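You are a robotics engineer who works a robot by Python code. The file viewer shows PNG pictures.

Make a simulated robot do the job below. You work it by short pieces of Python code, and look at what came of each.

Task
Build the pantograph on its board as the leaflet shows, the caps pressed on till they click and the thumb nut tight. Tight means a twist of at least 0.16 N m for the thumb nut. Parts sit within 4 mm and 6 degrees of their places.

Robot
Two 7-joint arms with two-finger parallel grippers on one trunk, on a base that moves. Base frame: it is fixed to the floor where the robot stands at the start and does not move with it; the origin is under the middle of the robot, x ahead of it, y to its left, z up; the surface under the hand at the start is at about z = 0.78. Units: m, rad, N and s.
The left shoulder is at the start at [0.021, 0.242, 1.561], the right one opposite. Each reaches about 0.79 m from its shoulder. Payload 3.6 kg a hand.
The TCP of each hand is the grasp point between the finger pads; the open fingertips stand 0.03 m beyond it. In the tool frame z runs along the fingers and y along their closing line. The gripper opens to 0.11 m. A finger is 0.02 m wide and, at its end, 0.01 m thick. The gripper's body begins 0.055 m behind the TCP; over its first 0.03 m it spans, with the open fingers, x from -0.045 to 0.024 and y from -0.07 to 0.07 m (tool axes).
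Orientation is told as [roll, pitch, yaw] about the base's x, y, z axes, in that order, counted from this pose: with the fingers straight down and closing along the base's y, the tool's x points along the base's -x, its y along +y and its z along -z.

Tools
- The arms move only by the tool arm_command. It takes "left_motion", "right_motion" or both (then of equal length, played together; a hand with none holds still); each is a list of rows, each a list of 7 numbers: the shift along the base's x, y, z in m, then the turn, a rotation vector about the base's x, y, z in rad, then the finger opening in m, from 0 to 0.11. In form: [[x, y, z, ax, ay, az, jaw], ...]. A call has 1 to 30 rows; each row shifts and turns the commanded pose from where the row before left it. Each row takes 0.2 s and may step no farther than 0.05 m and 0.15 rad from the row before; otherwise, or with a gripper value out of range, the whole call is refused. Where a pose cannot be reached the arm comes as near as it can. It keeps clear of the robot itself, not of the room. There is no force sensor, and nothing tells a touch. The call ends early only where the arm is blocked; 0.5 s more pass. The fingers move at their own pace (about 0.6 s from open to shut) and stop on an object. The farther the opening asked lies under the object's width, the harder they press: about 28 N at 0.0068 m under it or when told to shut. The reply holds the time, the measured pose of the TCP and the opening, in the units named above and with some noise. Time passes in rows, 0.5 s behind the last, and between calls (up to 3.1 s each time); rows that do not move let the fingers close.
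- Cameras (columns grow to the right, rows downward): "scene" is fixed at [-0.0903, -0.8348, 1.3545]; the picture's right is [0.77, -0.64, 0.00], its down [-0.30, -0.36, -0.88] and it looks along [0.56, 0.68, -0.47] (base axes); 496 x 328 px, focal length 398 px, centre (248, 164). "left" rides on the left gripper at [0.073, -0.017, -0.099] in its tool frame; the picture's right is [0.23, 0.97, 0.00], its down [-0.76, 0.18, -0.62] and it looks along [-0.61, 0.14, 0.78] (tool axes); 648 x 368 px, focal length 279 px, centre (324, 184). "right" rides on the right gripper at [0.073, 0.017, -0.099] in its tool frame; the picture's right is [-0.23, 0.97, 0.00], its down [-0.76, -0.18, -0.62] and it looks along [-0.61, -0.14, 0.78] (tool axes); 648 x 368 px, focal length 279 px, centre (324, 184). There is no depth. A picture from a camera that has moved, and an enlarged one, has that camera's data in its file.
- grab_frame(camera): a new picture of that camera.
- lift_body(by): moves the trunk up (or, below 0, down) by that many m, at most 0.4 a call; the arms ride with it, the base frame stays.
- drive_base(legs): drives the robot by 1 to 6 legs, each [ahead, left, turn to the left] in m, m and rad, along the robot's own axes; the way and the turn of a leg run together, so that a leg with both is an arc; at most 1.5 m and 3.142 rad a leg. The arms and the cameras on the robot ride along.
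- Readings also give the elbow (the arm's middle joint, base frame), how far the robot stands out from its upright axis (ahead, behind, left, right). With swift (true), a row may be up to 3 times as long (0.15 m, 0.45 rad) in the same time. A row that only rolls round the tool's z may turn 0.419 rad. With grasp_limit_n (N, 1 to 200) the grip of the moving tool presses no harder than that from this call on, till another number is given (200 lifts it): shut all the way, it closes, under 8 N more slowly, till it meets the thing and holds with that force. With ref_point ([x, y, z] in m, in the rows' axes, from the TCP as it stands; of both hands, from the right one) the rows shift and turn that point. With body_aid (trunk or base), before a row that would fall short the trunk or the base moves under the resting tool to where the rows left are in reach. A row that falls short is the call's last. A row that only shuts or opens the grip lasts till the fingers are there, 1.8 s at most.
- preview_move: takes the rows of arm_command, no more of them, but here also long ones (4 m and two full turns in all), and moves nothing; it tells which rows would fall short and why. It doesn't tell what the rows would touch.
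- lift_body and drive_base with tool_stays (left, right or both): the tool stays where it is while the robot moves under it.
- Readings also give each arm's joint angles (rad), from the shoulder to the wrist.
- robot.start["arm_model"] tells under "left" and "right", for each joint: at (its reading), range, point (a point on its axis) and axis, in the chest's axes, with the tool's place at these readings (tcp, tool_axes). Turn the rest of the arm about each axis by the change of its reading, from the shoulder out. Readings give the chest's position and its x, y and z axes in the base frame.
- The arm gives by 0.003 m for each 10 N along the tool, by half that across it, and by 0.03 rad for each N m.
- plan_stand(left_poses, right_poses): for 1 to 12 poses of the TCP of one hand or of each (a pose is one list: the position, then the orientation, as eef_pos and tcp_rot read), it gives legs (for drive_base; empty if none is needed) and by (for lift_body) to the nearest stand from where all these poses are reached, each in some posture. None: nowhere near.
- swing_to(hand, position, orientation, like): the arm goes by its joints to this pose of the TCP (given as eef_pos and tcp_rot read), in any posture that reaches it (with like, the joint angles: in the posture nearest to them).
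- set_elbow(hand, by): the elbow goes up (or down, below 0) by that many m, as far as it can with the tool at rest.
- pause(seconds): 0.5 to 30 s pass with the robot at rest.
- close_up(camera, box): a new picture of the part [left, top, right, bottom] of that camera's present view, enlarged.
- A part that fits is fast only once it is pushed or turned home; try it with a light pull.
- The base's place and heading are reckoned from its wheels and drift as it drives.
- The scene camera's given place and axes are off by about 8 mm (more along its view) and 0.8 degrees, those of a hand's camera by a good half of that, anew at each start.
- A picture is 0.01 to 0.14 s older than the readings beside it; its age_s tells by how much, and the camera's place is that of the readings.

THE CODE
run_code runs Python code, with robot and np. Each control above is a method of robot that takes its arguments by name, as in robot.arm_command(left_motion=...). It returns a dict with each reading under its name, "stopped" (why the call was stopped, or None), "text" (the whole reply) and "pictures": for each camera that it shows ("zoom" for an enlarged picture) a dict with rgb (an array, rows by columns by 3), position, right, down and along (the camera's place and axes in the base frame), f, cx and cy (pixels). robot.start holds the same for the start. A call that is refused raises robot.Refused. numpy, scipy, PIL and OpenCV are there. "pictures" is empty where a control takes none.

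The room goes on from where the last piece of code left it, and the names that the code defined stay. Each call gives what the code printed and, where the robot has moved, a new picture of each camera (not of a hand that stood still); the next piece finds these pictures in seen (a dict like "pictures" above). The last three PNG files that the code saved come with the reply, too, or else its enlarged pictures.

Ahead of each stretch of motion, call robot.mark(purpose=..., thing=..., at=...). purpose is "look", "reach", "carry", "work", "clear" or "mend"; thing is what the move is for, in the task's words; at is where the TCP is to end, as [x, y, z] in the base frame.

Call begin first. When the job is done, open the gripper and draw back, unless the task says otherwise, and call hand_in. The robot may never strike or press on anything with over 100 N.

Request:
begin()

```text
The code runs in /workdir/runs/start0.
time: 0.0
left_eef_pos: [0.3451, 0.0514, 1.1288]
left_tcp_rot: [-0.001, -0.001, -0.001]
left_finger_gap: 0.11
left_joint angles: [0.272, 0.033, -0.682, 1.665, 1.079, -2.353, 1.593]
left_elbow: [0.1244, 0.2338, 1.266]
right_eef_pos: [0.3552, -0.3159, 1.1127]
right_tcp_rot: [-0.001, 0.001, 0.0]
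right_finger_gap: 0.1102
right_joint angles: [0.124, -0.108, 0.339, 1.758, 2.138, 2.321, 1.922]
right_elbow: [0.087, -0.2181, 1.255]
trunk travel left (down, up): [-0.674, 0.089]
robot x, y, heading: [0.0034, -0.0027, -0.003]
stands out: [0.41, 0.27, 0.308, 0.385]
chest position: [0.002, -0.0003, 1.5614]
chest axes: [[1.0, 0.0, -0.0022], [0.0, 1.0, 0.0001], [0.0022, -0.0001, 1.0]]
at 0 s; pictures: scene, right, left
```

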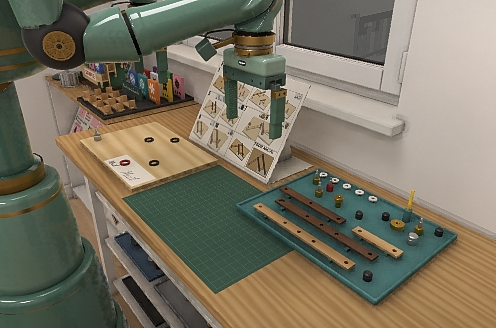

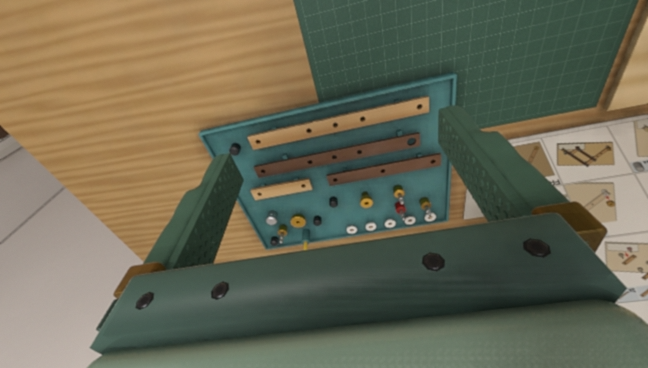

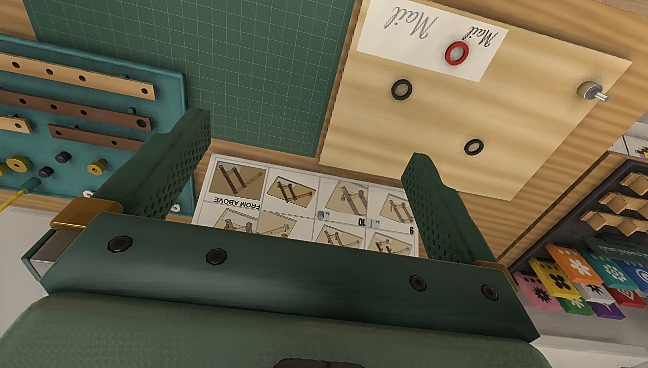

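```python
from PIL import Image
import cv2, json
print(robot.start.keys())
print(robot.start['arm_model'])
def save(p,name):
    Image.fromarray(np.asarray(p['rgb']).astype(np.uint8)).save(name)
r=robot.close_up(camera='scene',box=[180,55,320,190])
print(r['text']); z=r['pictures']['zoom']; print(z['rgb'].shape, {k:v for k,v in z.items() if k!='rgb'})
save(z,'a.png')
r=robot.close_up(camera='scene',box=[230,160,470,310]); save(r['pictures']['zoom'],'b.png')
r=robot.close_up(camera='scene',box=[70,110,230,210]); save(r['pictures']['zoom'],'c.png')
```

```text
dict_keys(['stopped', 'text', 'time', 'left_eef_pos', 'left_tcp_rot', 'left_finger_gap', 'left_joint angles', 'left_elbow', 'right_eef_pos', 'right_tcp_rot', 'right_finger_gap', 'right_joint angles', 'right_elbow', 'trunk travel left (down, up)', 'robot x, y, heading', 'stands out', 'chest position', 'chest axes', 'pictures', 'arm_model'])
{'left': {'at': [0.2721, 0.03246, -0.6833, 1.66539, 1.07826, -2.35201, 1.59314], 'range': [[-1.15192, 2.96706], [-0.40143, 2.56563], [-2.56563, 2.56563], [0.03491, 2.51327], [-2.86234, 2.86234], [-2.86234, 2.86234], [-3.00197, 3.00197]], 'point': [[0.0196, 0.1738, 0.0002], [0.0196, 0.2418, 0.0002], [0.0447, 0.2448, -0.0899], [0.1254, 0.2335, -0.2946], [0.202, 0.1746, -0.2963], [0.3437, 0.0509, -0.2417], [0.3438, 0.051, -0.2967]], 'axis': [[0.0, -1.0, 0.0001], [0.9631, 0.0, 0.269], [-0.2689, -0.0324, 0.9626], [-0.6013, -0.7751, -0.194], [-0.7237, 0.6312, -0.279], [-0.8666, 0.0191, 0.4986], [-0.0018, -0.0003, 1.0]], 'slides': [False, False, False, False, False, False, False], 'tcp': [0.344, 0.051, -0.4317], 'tool_axes': [[-1.0, -0.0002, -0.0018], [-0.0002, 1.0, 0.0003], [0.0018, 0.0003, -1.0]]}, 'right': {'at': [0.12462, -0.10856, 0.33824, 1.75737, 2.13873, 2.32199, 1.92126], 'range':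 [[-1.15192, 2.96706], [-0.40143, 2.56563], [-2.56563, 2.56563], [0.03491, 2.51327], [-2.86234, 2.86234], [-2.86234, 2.86234], [-3.00197, 3.00197]], 'point': [[0.0196, -0.1736, 0.0003], [0.0196, -0.2416, 0.0003], [0.0312, -0.2315, -0.0921], [0.0856, -0.2174, -0.3051], [0.1773, -0.2479, -0.3086], [0.3538, -0.3153, -0.2571], [0.3539, -0.3152, -0.3121]], 'axis': [[0.0, -1.0, 0.0001], [-0.9922, 0.0, -0.1245], [0.1238, 0.1083, -0.9864], [-0.3165, -0.9378, -0.1427], [0.9012, -0.3442, 0.2633], [0.8143, 0.2976, -0.4983], [0.0021, 0.0004, -1.0]], 'slides': [False, False, False, False, False, False, False], 'tcp': [0.3542, -0.3152, -0.4471], 'tool_axes': [[-1.0, -0.0001, -0.0021], [-0.0001, 1.0, 0.0004], [0.0021, 0.0004, -1.0]]}}
2.43 times; it has an f, cx and cy of its own
(328, 496, 3) {'position': array([-0.0903, -0.8348,  1.3545]), 'right': array([ 0.7709, -0.637 ,  0.    ]), 'down': array([-0.2983, -0.361 , -0.8836]), 'along': array([ 0.5628,  0.6811, -0.4683]), 'f': 968.2, 'cx': 243.1, 'cy': 264.8, 'age_s': 0.081}
at 0 s; pictures: a.png, b.png, c.png
```

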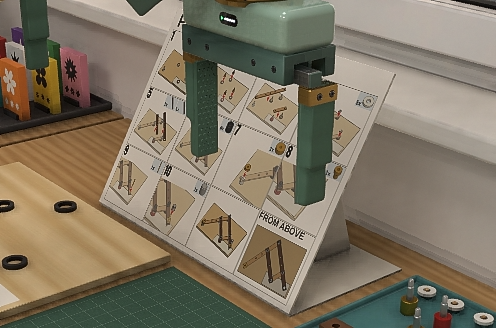

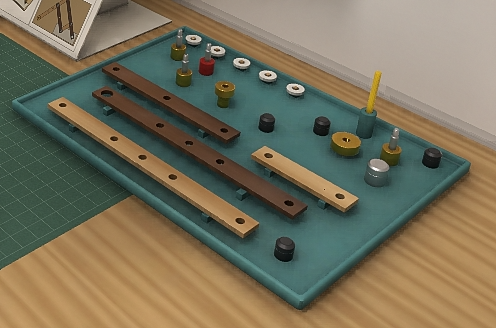

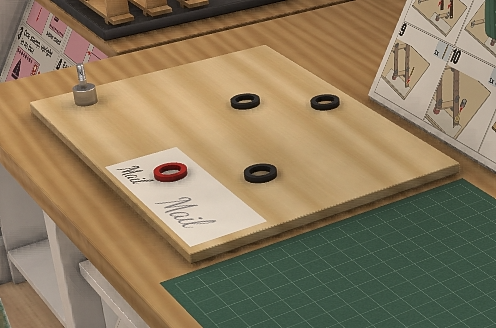

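```python
def zoom(cam,box,name,rot=False,up=1):
    r=robot.close_up(camera=cam,box=[int(b) for b in box]); z=r['pictures']['zoom']
    im=Image.fromarray(np.asarray(z['rgb']).astype(np.uint8))
    if rot: im=im.rotate(180)
    if up!=1: im=im.resize((int(im.width*up),int(im.height*up)),Image.LANCZOS)
    im.save(name); return z
zoom('left',[190,150,420,270],'a.png',rot=True,up=2)
zoom('scene',[185,110,265,165],'b.png',up=2)
zoom('scene',[220,130,300,185],'c.png',up=2)
```

```text
at 0 s; pictures: a.png, b.png, c.png
```

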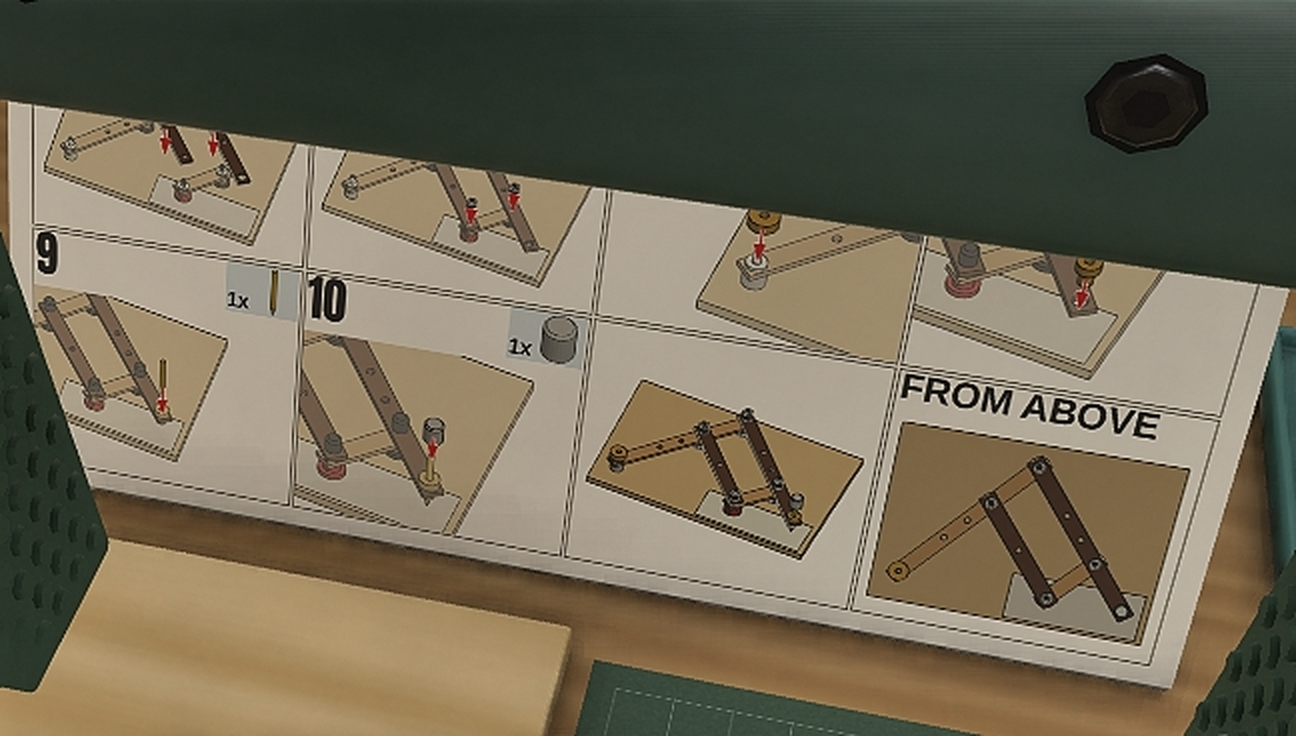

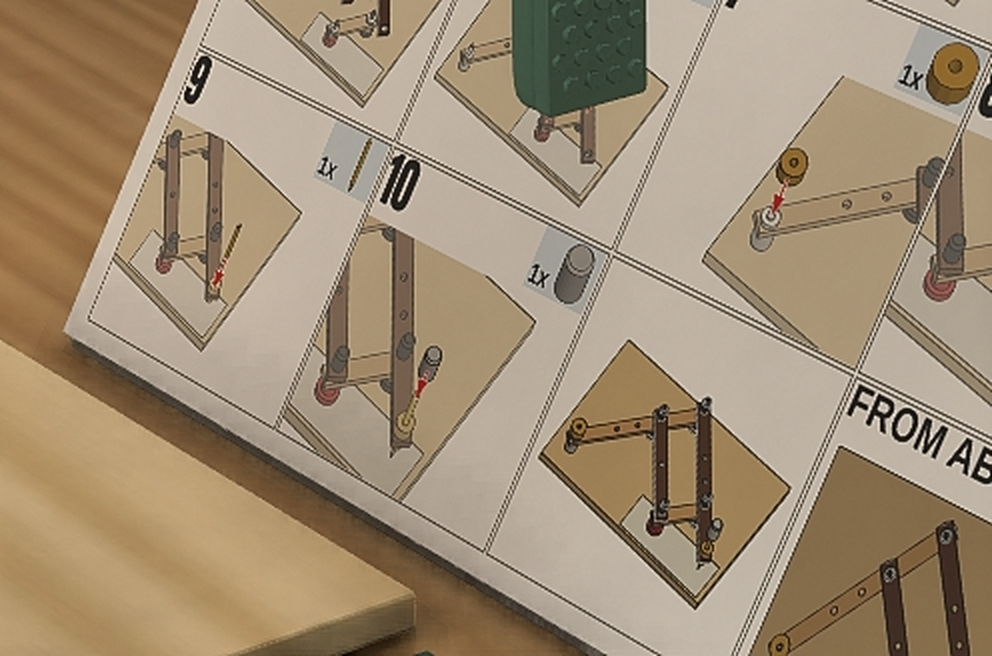

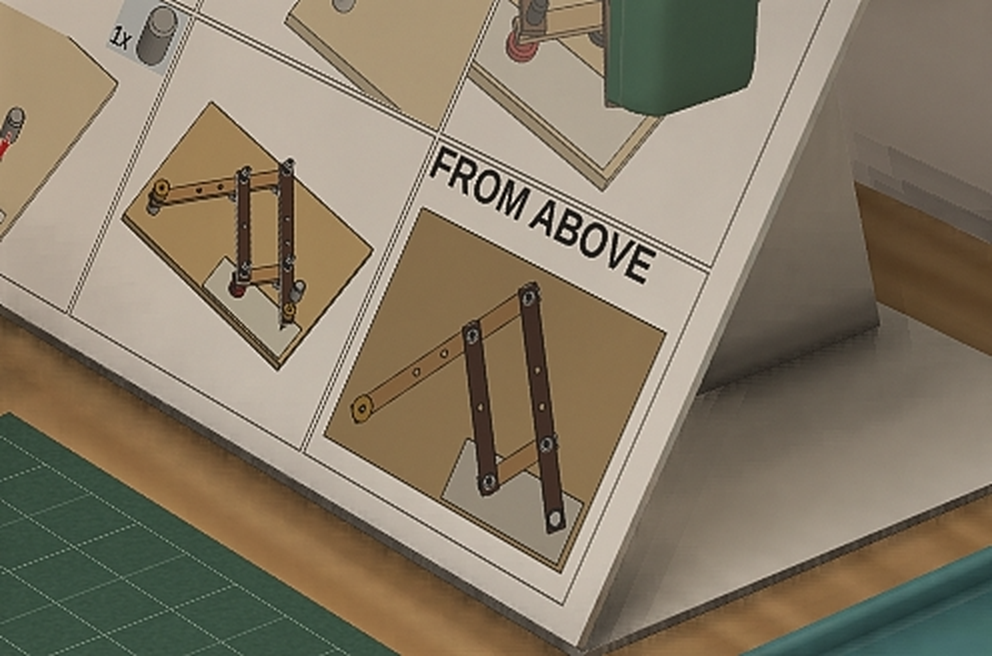

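```python
zoom('scene',[195,65,265,125],'a.png',up=2)
zoom('scene',[240,75,315,140],'b.png',up=2)
zoom('right',[480,110,648,310],'c.png',rot=True,up=2)
```

```text
at 0 s; pictures: a.png, b.png, c.png
```

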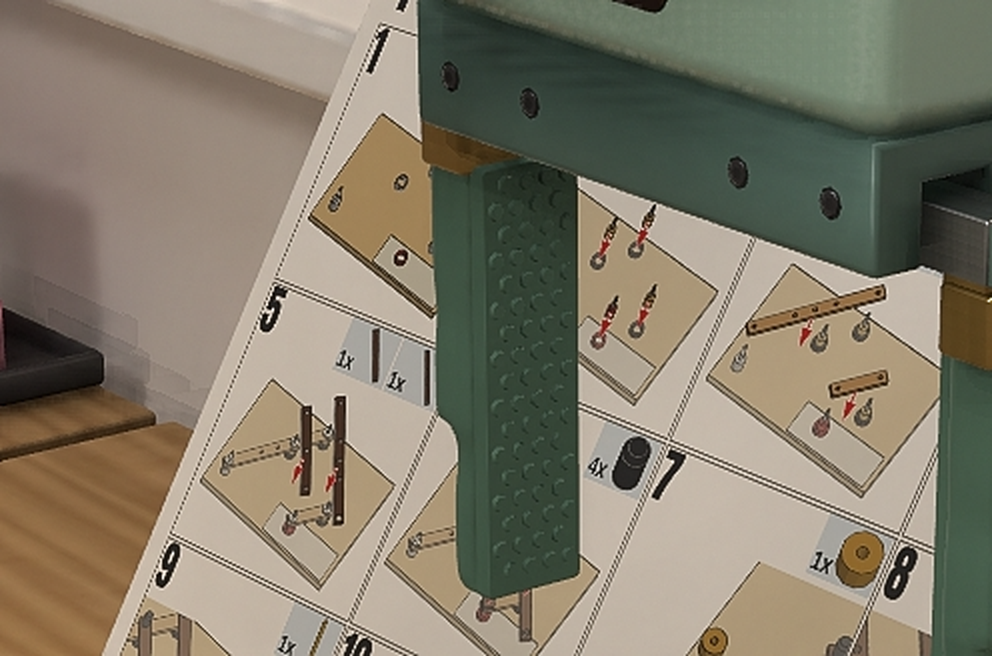

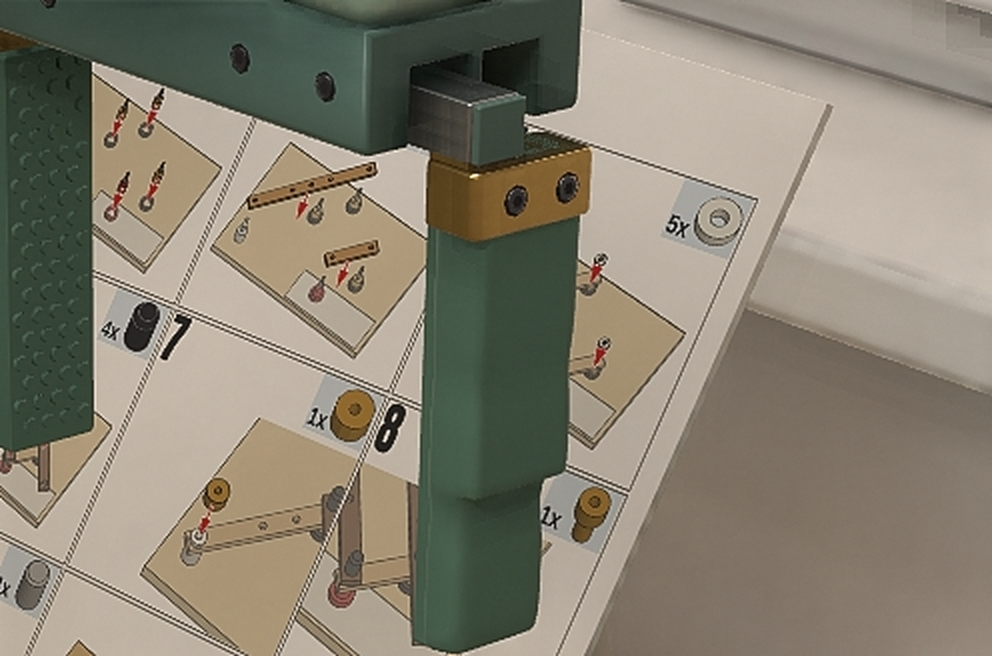

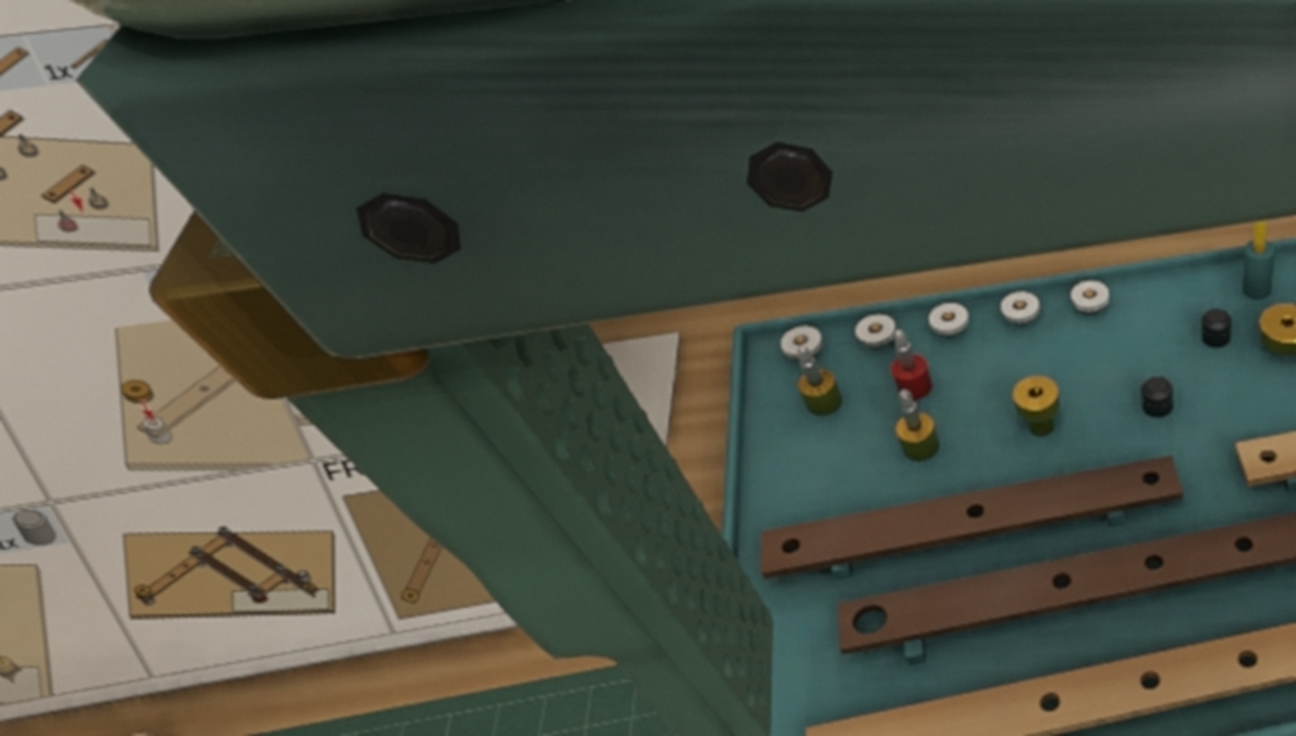

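```python
zoom('right',[220,80,460,260],'d.png',rot=True,up=2)
zoom('scene',[300,165,380,218],'e.png',up=2)
zoom('scene',[370,185,450,250],'f.png',up=2)
```

```text
at 0 s; pictures: d.png, e.png, f.png
```

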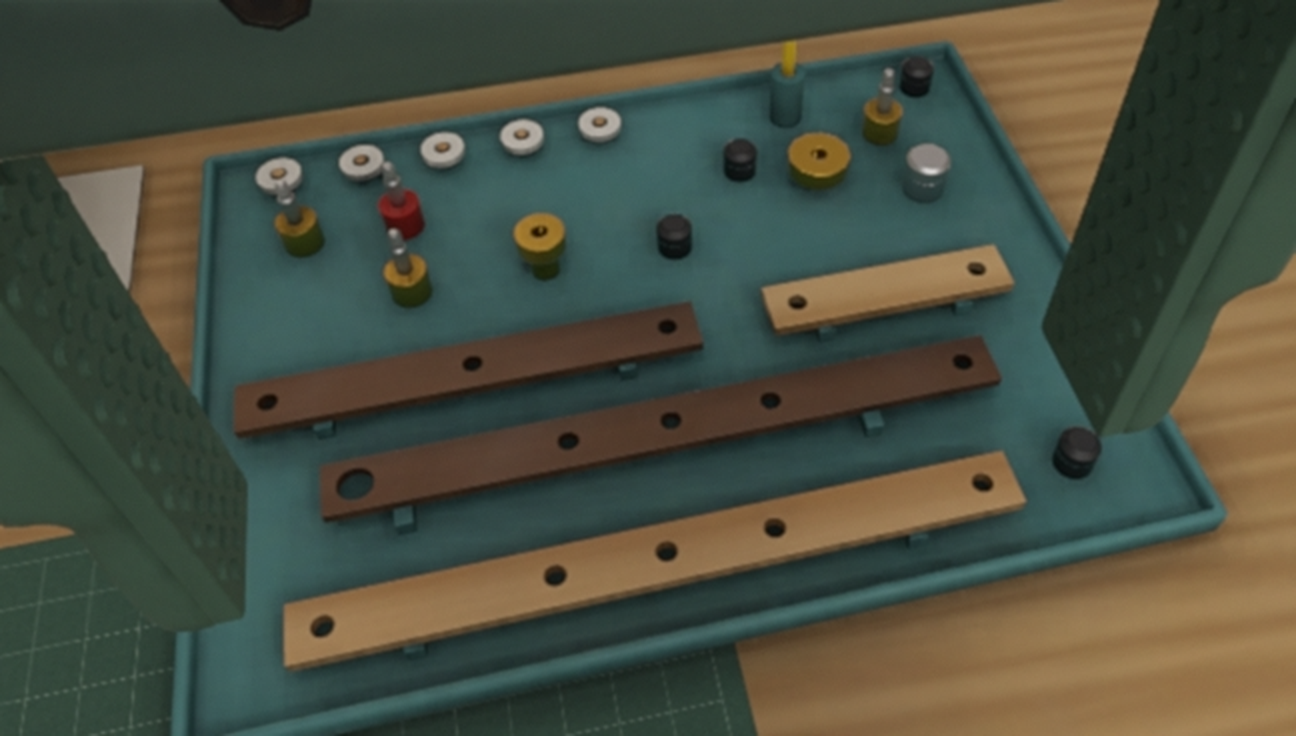

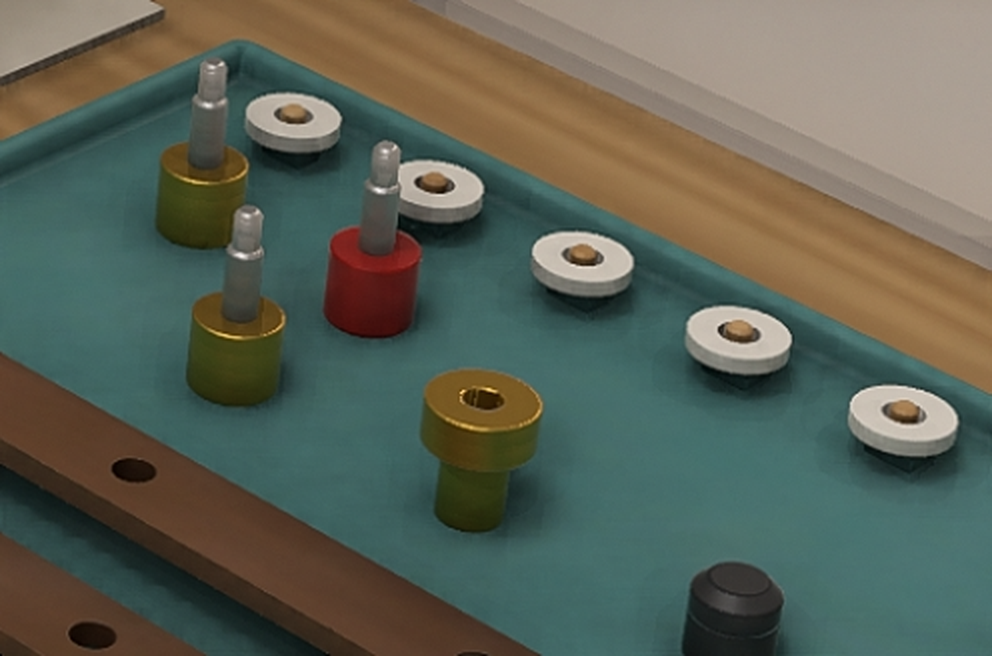

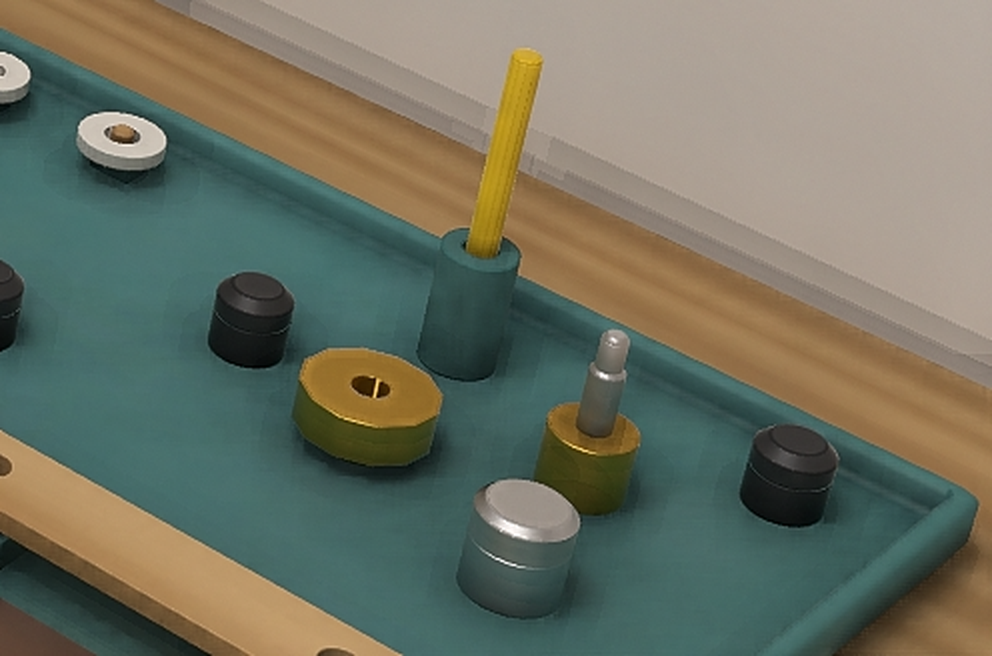

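```python
from scipy.spatial.transform import Rotation as Rot
def ray(p,u,v):
    d=np.array(p['along'])+np.array(p['right'])*(u-p['cx'])/p['f']+np.array(p['down'])*(v-p['cy'])/p['f']
    return np.array(p['position']),d/np.linalg.norm(d)
def onz(p,u,v,z):
    o,d=ray(p,u,v); return o+d*(z-o[2])/d[2]
def tri(obs):
    A=np.zeros((3,3));b=np.zeros(3)
    for p,u,v in obs:
        o,d=ray(p,u,v);M=np.eye(3)-np.outer(d,d);A+=M;b+=M@o
    x=np.linalg.solve(A,b)
    return x,[float(np.linalg.norm(np.cross(x-ray(*o)[0],ray(*o)[1]))) for o in obs]
def proj(p,X):
    d=np.array(X)-np.array(p['position']); z=d@np.array(p['along'])
    return np.array([p['cx']+p['f']*(d@np.array(p['right']))/z,p['cy']+p['f']*(d@np.array(p['down']))/z])
S0=robot.start['pictures']
for c in S0: print(c,{k:v for k,v in S0[c].items() if k!='rgb'})
sc,L,R=S0['scene'],S0['left'],S0['right']
np.set_printoptions(precision=4,suppress=True)
for n,a,b in [('red ring',(125,163),(457,53)),('ring C',(154,163),(401,89)),('ring A',(149,140),(474,146)),('pivot base top',(97.5,137),(590,90)),('board corner',(218,160),(318,164))]:
    print(n,tri([(sc,*a),(L,*b)]))
print('ringB',onz(sc,175,140,0.80))
for n,a,b in [('washer1',(323.6,174.6),(430.5,217)),('washer5',(373,198),(351.5,229.5)),('nut',(399,224),(298,221)),('cap near',(368,274),(235,149)),('long light end',(259.5,206.5),(419,106)),('long light end2',(347,263),(255,141))]:
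    print(n,tri([(sc,*a),(R,*b)]))
for n,a in [('mat1',(122,199)),('mat2',(216,294)),('table corner',(56,138)),('leaflet r',(268,184)),('leaflet l',(190,137)),('tray1',(236,205)),('tray2',(375,304)),('tray3',(457,236)),('tray4',(318,170))]:
    print(n,onz(sc,*a,0.78))
```

```text
scene {'position': array([-0.0903, -0.8348,  1.3545]), 'right': array([ 0.7709, -0.637 ,  0.    ]), 'down': array([-0.2983, -0.361 , -0.8836]), 'along': array([ 0.5628,  0.6811, -0.4683]), 'f': 398.5, 'cx': 248.0, 'cy': 164.0, 'age_s': 0.081}
right {'position': array([ 0.28  , -0.2972,  1.2092]), 'right': array([2.263e-01, 9.741e-01, 1.000e-04]), 'down': array([ 0.7611, -0.1769,  0.624 ]), 'along': array([ 0.608 , -0.141 , -0.7813]), 'f': 279.1, 'cx': 324.0, 'cy': 184.0, 'age_s': 0.018}
left {'position': array([0.2696, 0.0343, 1.2265]), 'right': array([-0.2275,  0.9738,  0.002 ]), 'down': array([0.7631, 0.177 , 0.6217]), 'along': array([ 0.605 ,  0.1429, -0.7833]), 'f': 279.1, 'cx': 324.0, 'cy': 184.0, 'age_s': 0.036}
red ring (array([0.3219, 0.2583, 0.7729]), [0.00670767507963863, 0.0067076750796387])
ring C (array([0.3901, 0.1952, 0.7773]), [0.0073654044092339496, 0.007365404409233856])
ring A (array([0.4619, 0.372 , 0.7727]), [0.006138455134109827, 0.006138455134109704])
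pivot base top (array([0.3249, 0.4954, 0.7781]), [0.004870309030068368, 0.004870309030068269])
board corner (array([0.5629, 0.0955, 0.7743]), [0.008562028123107546, 0.008562028123107766])
ringB [0.4969 0.26   0.8   ]
washer1 (array([ 0.7719, -0.1628,  0.7571]), [0.006428456023222258, 0.006428456023222128])
washer5 (array([ 0.765 , -0.3438,  0.7646]), [0.005858183012637729, 0.005858183012637846])
nut (array([ 0.7098, -0.4567,  0.7662]), [0.004699396700377363, 0.004699396700377305])
cap near (array([ 0.5013, -0.5146,  0.7688]), [0.004217917333434172, 0.0042179173334342445])
long light end (array([ 0.4931, -0.1841,  0.7674]), [0.00537215794577369, 0.005372157945773734])
long light end2 (array([ 0.49  , -0.4698,  0.7746]), [0.005250186697094368, 0.005250186697094447])
mat1 [0.2179 0.0606 0.78  ]
mat2 [ 0.2162 -0.3682  0.78  ]
table corner [0.2047 0.5804 0.78  ]
leaflet r [ 0.567  -0.1277  0.78  ]
leaflet l [0.5719 0.288  0.78  ]
tray1 [ 0.4325 -0.1535  0.78  ]
tray2 [ 0.4288 -0.5757  0.78  ]
tray3 [ 0.7452 -0.577   0.78  ]
tray4 [ 0.7372 -0.1623  0.78  ]
at 0 s; pictures: none, as the robot has not moved
```

```python
def ps(**k):
    try:
        r=robot.plan_stand(**k); print(r['text'])
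    except Exception as e: print('ERR',e)
board=[[0.322,0.258],[0.39,0.195],[0.462,0.372],[0.52,0.28],[0.325,0.495],[0.32,0.14]]
tray=[[0.77,-0.163],[0.765,-0.344],[0.71,-0.457],[0.5,-0.515],[0.76,-0.55],[0.49,-0.33]]
P=lambda l,yaw=0,z=0.81:[[x,y,z,0,0,yaw] for x,y in l]
print('left board');ps(left_poses=P(board))
print('right tray');ps(right_poses=P(tray))
print('right board');ps(right_poses=P(board))
print('left tray');ps(left_poses=P(tray))
print('both');ps(left_poses=P(board),right_poses=P(tray))
print('right all');ps(right_poses=P(board)+P(tray))
print('right w/o pivot');ps(right_poses=P(board[:4])+P(tray))
print('right few');ps(right_poses=P(board[:4])+P(tray[:2]))
print('left few');ps(left_poses=P(board[:4])+P(tray[:2]))
for p in tray: ps(right_poses=P([p]))
```

```text
left board
legs: []
by: -0.4
right tray
legs: [[0.0, -0.45, 0.0], [0.0, 0.0, 1.571]]
by: -0.5
right board
legs: [[-0.075, 0.3, 0.0]]
by: -0.6
left tray
legs: [[0.0, -0.45, 0.0], [0.0, 0.0, -1.047]]
by: -0.5
both
legs: None
by: None
right all
legs: None
by: None
right w/o pivot
legs: None
by: None
right few
legs: [[0.0, -0.075, 0.0], [0.0, 0.0, 1.047]]
by: -0.5
left few
legs: [[0.0, -0.15, 0.0], [0.0, 0.0, -1.047]]
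by: -0.5
legs: [[0.0, -0.075, 0.0], [0.0, 0.0, 1.047]]
by: -0.5
legs: [[0.0, -0.3, 0.0], [0.0, 0.0, 1.047]]
by: -0.5
legs: [[0.0, -0.225, 0.0], [0.0, 0.0, 0.524]]
by: -0.5
legs: []
by: -0.5
legs: [[0.0, -0.45, 0.0], [0.0, 0.0, 1.047]]
by: -0.5
legs: []
by: -0.4
at 0 s; pictures: scene
```

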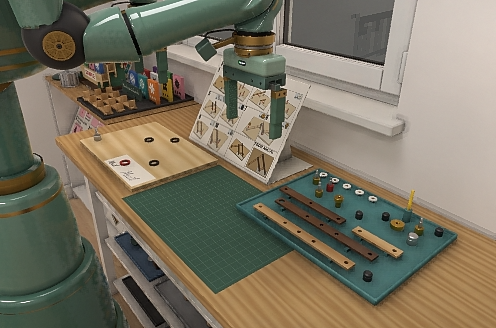

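```python
Z={}
def disp(z,rot=False,up=1):
    """camera dict in displayed pixel coordinates"""
    im=np.asarray(z['rgb']).astype(np.uint8); H,W=im.shape[:2]
    p={k:(np.array(v,float) if k in('position','right','down','along') else v) for k,v in z.items() if k!='rgb'}
    if up!=1:
        im=cv2.resize(im,(int(W*up),int(H*up)),interpolation=cv2.INTER_CUBIC); p['f']*=up;p['cx']*=up;p['cy']*=up;H,W=im.shape[:2]
    if rot:
        im=im[::-1,::-1].copy(); p['right']=-p['right'];p['down']=-p['down'];p['cx']=W-p['cx'];p['cy']=H-p['cy']
    p['rgb']=im; return p
def zm(cam,box,name,rot=None,up=2,sv=True):
    if rot is None: rot=cam!='scene'
    r=robot.close_up(camera=cam,box=[float(b) for b in box]); p=disp(r['pictures']['zoom'],rot,up); p['cam']=cam;p['rot']=rot
    Z[name]=p
    if sv: Image.fromarray(p['rgb']).save(name+'.png')
    return p
zm('scene',[170,50,330,200],'s_leaf')
zm('left',[300,0,648,210],'l_board')
zm('left',[0,20,240,230],'l_tray')
print({k:v for k,v in Z['s_leaf'].items() if k!='rgb'})
```

```text
{'position': array([-0.0903, -0.8348,  1.3545]), 'right': array([ 0.7709, -0.637 ,  0.    ]), 'down': array([-0.2983, -0.361 , -0.8836]), 'along': array([ 0.5628,  0.6811, -0.4683]), 'f': 1742.8, 'cx': 487.2, 'cy': 498.6, 'age_s': 0.081, 'cam': 'scene', 'rot': False}
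at 0 s; pictures: s_leaf.png, l_board.png, l_tray.png
```

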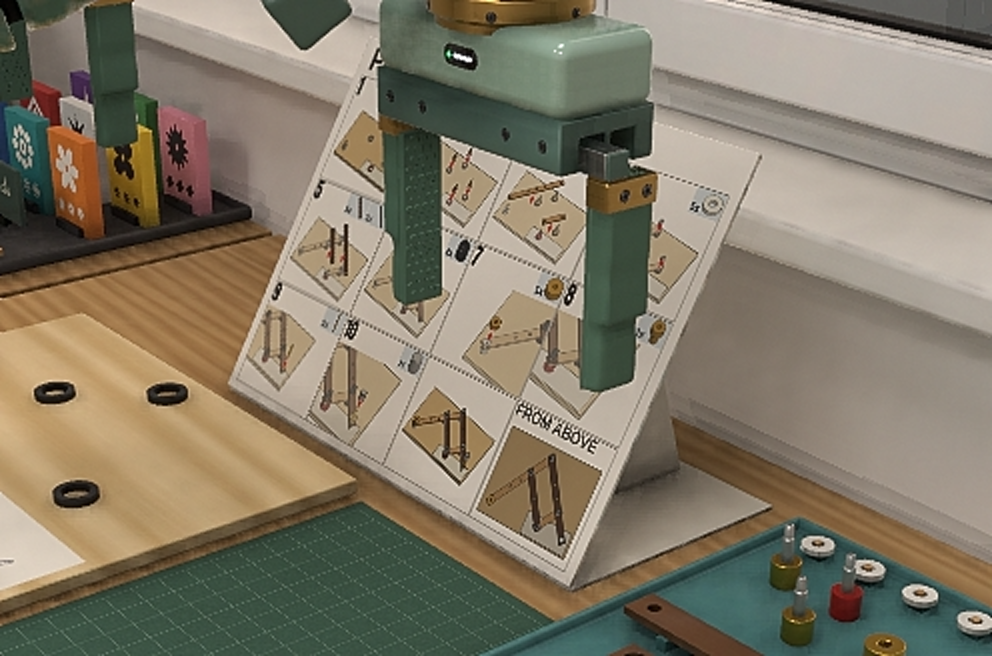

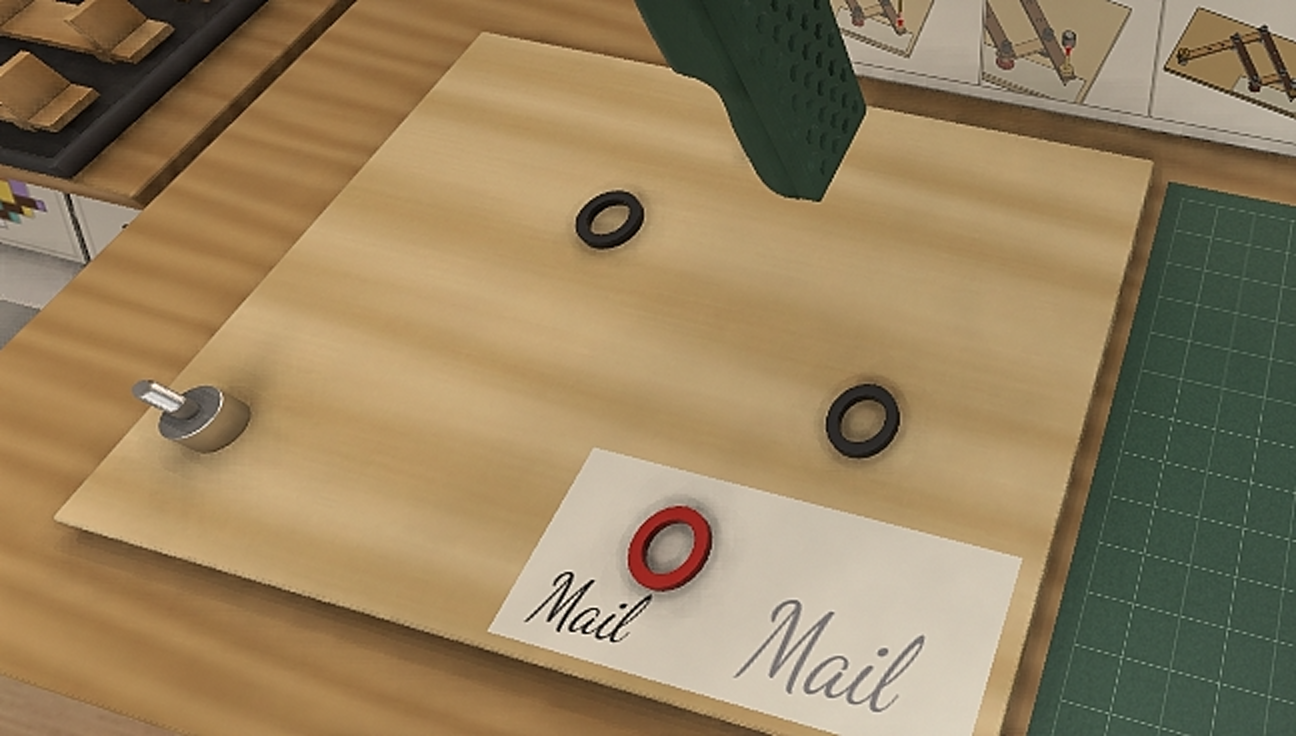

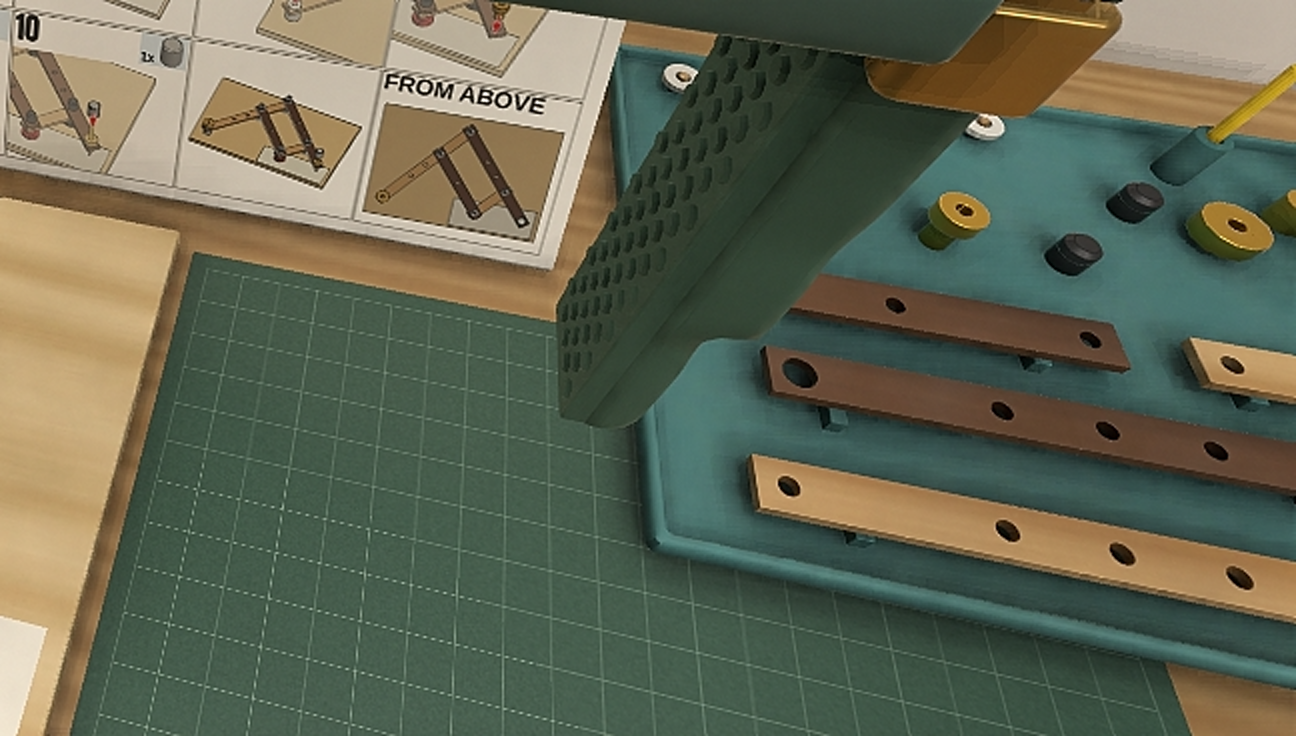

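```python
zm('right',[190,60,470,262],'r_tray')
zm('scene',[230,160,470,310],'s_tray')
zm('scene',[50,110,230,215],'s_board')
```

```text
at 0 s; pictures: r_tray.png, s_tray.png, s_board.png
```

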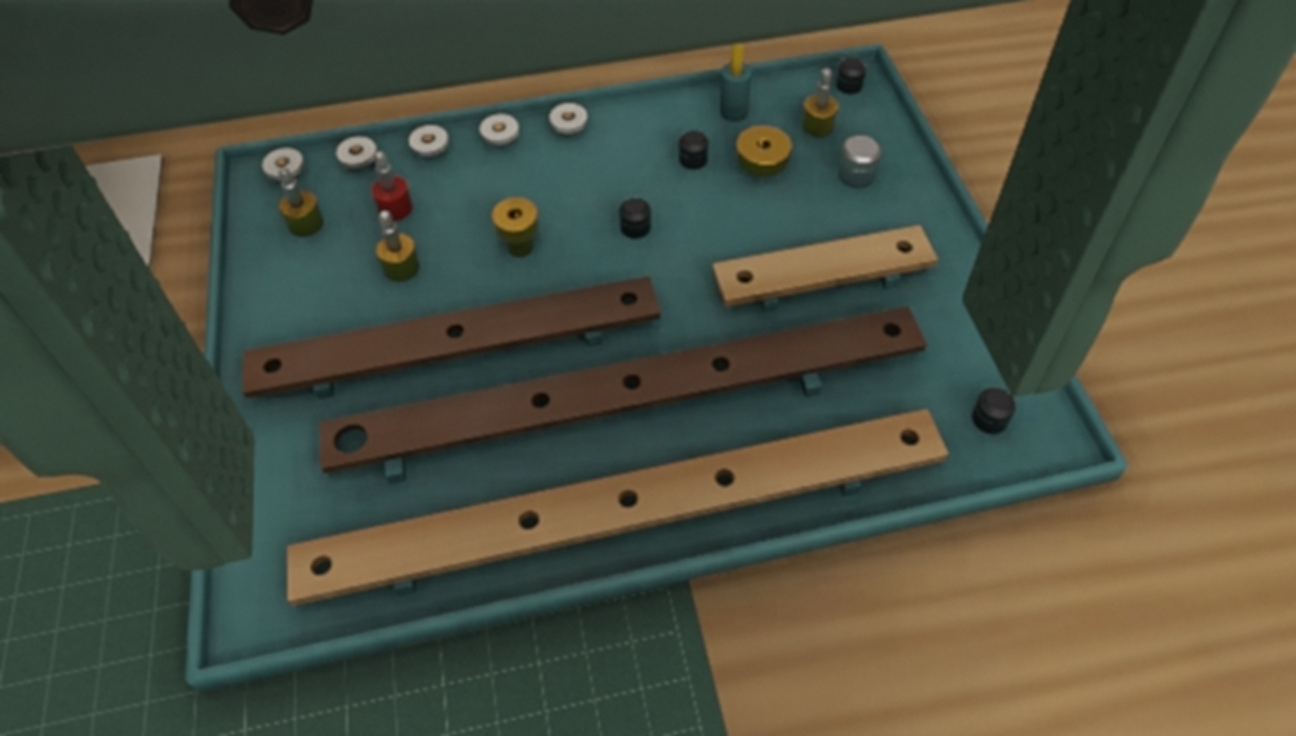

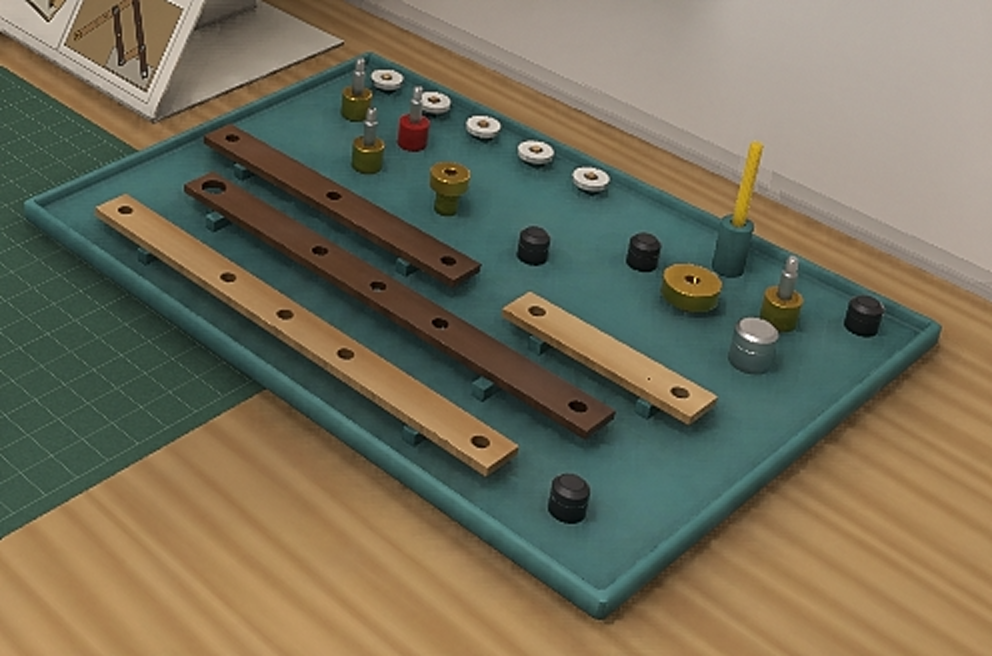

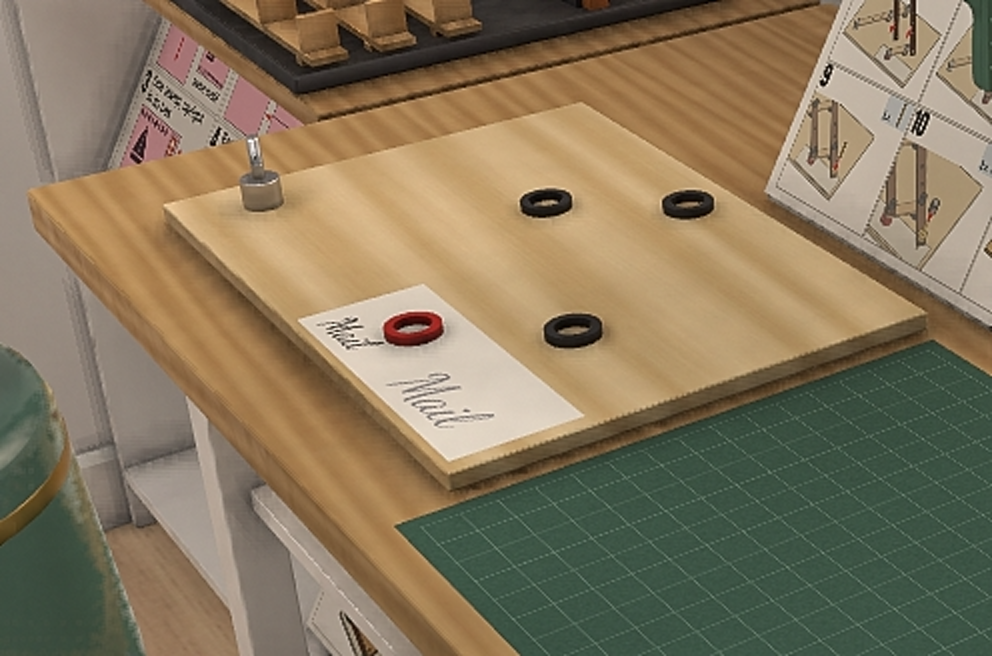

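```python
from scipy.optimize import least_squares
OBS0={
's_tray':dict(LL0=(125,210),LL1=(228,277),LL2=(285,314),LL3=(346,354),LL4=(480,442),DL0=(213,186),DL1=(320,250),DL2=(378,286),DL3=(440,323),DL4=(578,406),DS0=(232,138),DS1=(333,195),DS2=(448,261),LS0=(537,311),LS1=(680,392),W1=(387,76),W2=(435,99),W3=(483,124),W4=(535,149),W5=(590,176),bush=(451,172),nut=(693,281),weight=(757,328),cap1=(571,482),cap2=(535,232),cap3=(645,239),cap4=(866,302),pin1=(360,59),pin2=(372,108),pinR=(418,87),pin3=(793,258),penciltop=(757,144),leafR=(152,119),leafback=(343,42)),
'r_tray':dict(LL0=(321,565),LL1=(529,519),LL2=(628,498),LL3=(725,477),LL4=(910,437),DL0=(351,438),DL1=(541,400),DL2=(632,382),DL3=(721,364),DL4=(892,330),DS0=(272,366),DS1=(455,331),DS2=(629,299),LS0=(745,277),LS1=(904,247),W1=(282,162),W2=(356,150),W3=(428,138),W4=(499,127),W5=(568,116),bush=(515,213),nut=(764,144),weight=(861,149),cap1=(995,400),cap2=(635,207),cap3=(694,139),cap4=(852,67),pin2=(385,214),pinR=(381,155),pin3=(826,72),leafback=(161,156)),
'l_tray':dict(LL0=(789,486),LL1=(1008,531),LL2=(1122,554),LL3=(1240,578),DL0=(800,373),DL1=(1002,411),DL2=(1108,431),DL3=(1216,451),DS1=(896,305),DS2=(1091,340),LS0=(1233,365),W1=(683,75),W5=(986,122),bush=(965,210),nut=(1237,226),cap2=(1083,243),cap3=(1145,192),leafR=(553,270),bc_fr=(179,232),mat_f=(194,253)),
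'l_board':dict(bc_fl=(482,32),bc_fr=(1153,161),bc_nl=(54,518),mat_f=(1168,183),rA=(609,217),rC=(862,419),rR=(668,547),pap1=(594,448),pap2=(1022,557),pap3=(488,632),pivtop=(143,390)),
's_board':dict(bc_fl=(583,102),bc_fr=(928,315),bc_nl=(164,206),mat_f=(932,341),rA=(546,199),rC=(573,326),rR=(414,324),pap1=(423,284),pap2=(583,415),pap3=(298,319),pivtop=(253,138),rB=(688,201),bc_nr=(449,475),mat_n=(396,526),tab=(28,189),leafL=(765,191)),
}
def corr(p,c):
    R0=np.array([p['right'],p['down'],p['along']]).T
    q=dict(p); R1=Rot.from_rotvec(c[3:6]).as_matrix()@R0
    q['right'],q['down'],q['along']=R1.T; q['position']=p['position']+c[:3]; return q
names=sorted({n for o in OBS0.values() for n in o}); cams=['scene','left','right']
X0={}
for n in names:
    ob=[(Z[k],*o[n]) for k,o in OBS0.items() if n in o]
    X0[n]=tri(ob)[0] if len({o[0]['cam'] for o in ob})>1 else onz(*ob[0],0.77)
groups=[['LL0','LL1','LL2','LL3','LL4','DL0','DL1','DL2','DL3','DL4','DS0','DS1','DS2','LS0','LS1'],['W1','W2','W3','W4','W5'],['cap1','cap2','cap3','cap4'],['pin1','pin2','pin3','pinR'],['bc_fl','bc_fr','bc_nl','bc_nr','pap1','pap2','pap3'],['rA','rB','rC','rR'],['mat_f','mat_n','tab','leafR','leafL','leafback']]
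def res(x):
    C={c:x[6*i:6*i+6] for i,c in enumerate(cams)}; X=dict(zip(names,x[18:].reshape(-1,3))); r=[]
    for k,o in OBS0.items():
        q=corr(Z[k],C[Z[k]['cam']])
        for n,uv in o.items(): r+=list((proj(q,X[n])-uv)/1.5)
    for c in cams:
        s=1 if c=='scene' else .55
        r+=list(C[c][:3]/(0.006*s))+list(C[c][3:]/(0.009*s))
    for gi,g in enumerate(groups):
        zz=np.array([X[n][2] for n in g]); r+=list((zz-zz.mean())/(0.0005 if gi<6 else 0.002))
    r.append((X['penciltop'][0]-0.75)/0.02)
    return np.array(r)
s=least_squares(res,np.r_[np.zeros(18),np.array([X0[n] for n in names]).ravel()],loss='soft_l1')
print(s.cost,np.abs(s.fun).max()); C0={c:s.x[6*i:6*i+6] for i,c in enumerate(cams)};print(C0)
X1=dict(zip(names,s.x[18:].reshape(-1,3)))
for n in names: print(n,X1[n])
q=corr(Z['s_leaf'],C0['scene'])
o,d=ray(q,762,155); t=(X1['leafR'][1]-o[1])/d[1]; print('leaf top right',o+t*d)
```

```text
17.098475354592072 2.934273316140452
{'scene': array([ 0.0176,  0.0011, -0.0073,  0.0063, -0.0123,  0.0069]), 'left': array([-0.0014,  0.0044,  0.0014, -0.    , -0.0032, -0.003 ]), 'right': array([-0.0004, -0.0067,  0.0001, -0.0027, -0.0006, -0.0019])}
DL0 [ 0.5479 -0.2146  0.793 ]
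DL1 [ 0.5486 -0.3043  0.7929]
DL2 [ 0.5486 -0.3492  0.7929]
DL3 [ 0.549  -0.394   0.7929]
DL4 [ 0.5495 -0.4838  0.793 ]
DS0 [ 0.5981 -0.1786  0.7929]
DS1 [ 0.5988 -0.2684  0.793 ]
DS2 [ 0.5992 -0.3582  0.7929]
LL0 [ 0.4875 -0.2     0.793 ]
LL1 [ 0.4881 -0.2899  0.793 ]
LL2 [ 0.4883 -0.3347  0.793 ]
LL3 [ 0.4886 -0.3799  0.7929]
LL4 [ 0.4889 -0.4695  0.7929]
LS0 [ 0.5997 -0.4207  0.7929]
LS1 [ 0.6003 -0.5102  0.7929]
W1 [ 0.748  -0.1814  0.7891]
W2 [ 0.7483 -0.2243  0.7891]
W3 [ 0.7481 -0.2665  0.7891]
W4 [ 0.7482 -0.3089  0.7892]
W5 [ 0.7479 -0.3516  0.7893]
bc_fl [0.5705 0.5197 0.783 ]
bc_fr [0.5687 0.0979 0.7827]
bc_nl [0.2796 0.5217 0.7829]
bc_nr [0.277  0.0977 0.783 ]
bush [ 0.6602 -0.3087  0.8058]
cap1 [ 0.4982 -0.5162  0.7945]
cap2 [ 0.661  -0.3734  0.7944]
cap3 [ 0.7063 -0.4187  0.7944]
cap4 [ 0.7481 -0.5327  0.7945]
leafL [0.6012 0.3272 0.772 ]
leafR [ 0.5949 -0.1047  0.7744]
leafback [ 0.7884 -0.1045  0.772 ]
mat_f [0.5652 0.0887 0.7695]
mat_n [0.2428 0.0866 0.772 ]
nut [ 0.6932 -0.4592  0.7931]
pap1 [0.3589 0.311  0.7831]
pap2 [0.3583 0.1096 0.7832]
pap3 [0.2834 0.3113 0.7832]
penciltop [ 0.75   -0.4514  0.8591]
pin1 [ 0.7038 -0.1924  0.8221]
pin2 [ 0.6594 -0.2429  0.8221]
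pin3 [ 0.7156 -0.5013  0.822 ]
pinR [ 0.7039 -0.2433  0.8221]
pivtop [0.3288 0.4812 0.829 ]
rA [0.4662 0.3663 0.7896]
rB [0.5343 0.3082 0.7896]
rC [0.3966 0.1959 0.7896]
rR [0.328  0.2536 0.7896]
tab [0.2258 0.6294 0.772 ]
weight [ 0.6713 -0.5102  0.7999]
leaf top right [ 0.7486 -0.1047  1.0364]
at 0 s; pictures: none, as the robot has not moved
```

```python
import time
AM=robot.start['arm_model']
def fk(q,side='right'):
    m=AM[side];Rm=np.eye(3);t=np.zeros(3);pts=[];axs=[]
    for i in range(7):
        a=np.array(m['axis'][i]);a=a/np.linalg.norm(a);p=np.array(m['point'][i])
        pts.append(Rm@p+t);axs.append(Rm@a)
        Ri=Rot.from_rotvec(a*(q[i]-m['at'][i])).as_matrix()
        t=t+Rm@(p-Ri@p);Rm=Rm@Ri
    return Rm@np.array(m['tcp'])+t,Rm@np.array(m['tool_axes']).T,np.array(pts),np.array(axs)
m=AM['right']
for q4 in [0.035,0.2,0.35,0.5,0.7,1.0]:
    q=np.array(m['at']);q[3]=q4;p,Rm,pts,axs=fk(q);print(q4,np.linalg.norm(pts[5]-pts[1]),np.linalg.norm(p-pts[5]))
RD=np.diag([-1.,1,-1])
def Rtool(yaw,tilt=0):
    # tilt>0: fingertips swing outward (along the yaw direction)
    return (Rot.from_euler('z',yaw)*Rot.from_euler('y',-tilt)).as_matrix()@RD
def rpy(Rm): return Rot.from_matrix(Rm@RD.T).as_euler('xyz')
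def Rof(r): return Rot.from_euler('xyz',r).as_matrix()@RD
print(Rtool(0,0.3)[:,2])
# test the planner's reach from the present stand (sideways to the right of the right shoulder)
for rr in [0.55,0.57,0.58,0.59,0.6,0.61]:
    r=robot.plan_stand(right_poses=[[0.0216,-0.242-rr,0.80,0,0,-1.571]]);print(rr,r['text'].replace('\n',' '))
for rr in [0.55,0.57,0.58,0.59,0.6,0.61]:
    r=robot.plan_stand(right_poses=[[0.0216+rr,-0.242,0.80,0,0,0]]);print(rr,r['text'].replace('\n',' '))
```

```text
0.035 0.6010012538909351 0.19000044736789445
0.2 0.6028995343822767 0.19000044736789437
0.35 0.6010717816912309 0.19000044736789443
0.5 0.5958699546237141 0.19000044736789437
0.7 0.583739148539628 0.19000044736789437
1.0 0.5546806496373314 0.19000044736789434
[ 0.2955  0.     -0.9553]
0.55 legs: [[0.0, -0.15, 0.0]] by: -0.3
0.57 legs: [[0.0, -0.15, 0.0]] by: -0.4
0.58 legs: [[0.0, -0.15, 0.0]] by: -0.4
0.59 legs: [[0.0, -0.15, 0.0]] by: -0.4
0.6 legs: [[-0.075, -0.15, 0.0]] by: -0.4
0.61 legs: [[0.0, -0.225, 0.0]] by: -0.3
0.55 legs: [] by: -0.5
0.57 legs: [] by: -0.5
0.58 legs: [] by: -0.5
0.59 legs: [] by: -0.6
0.6 legs: [] by: -0.6
0.61 legs: [] by: -0.6
at 0 s; pictures: scene
```

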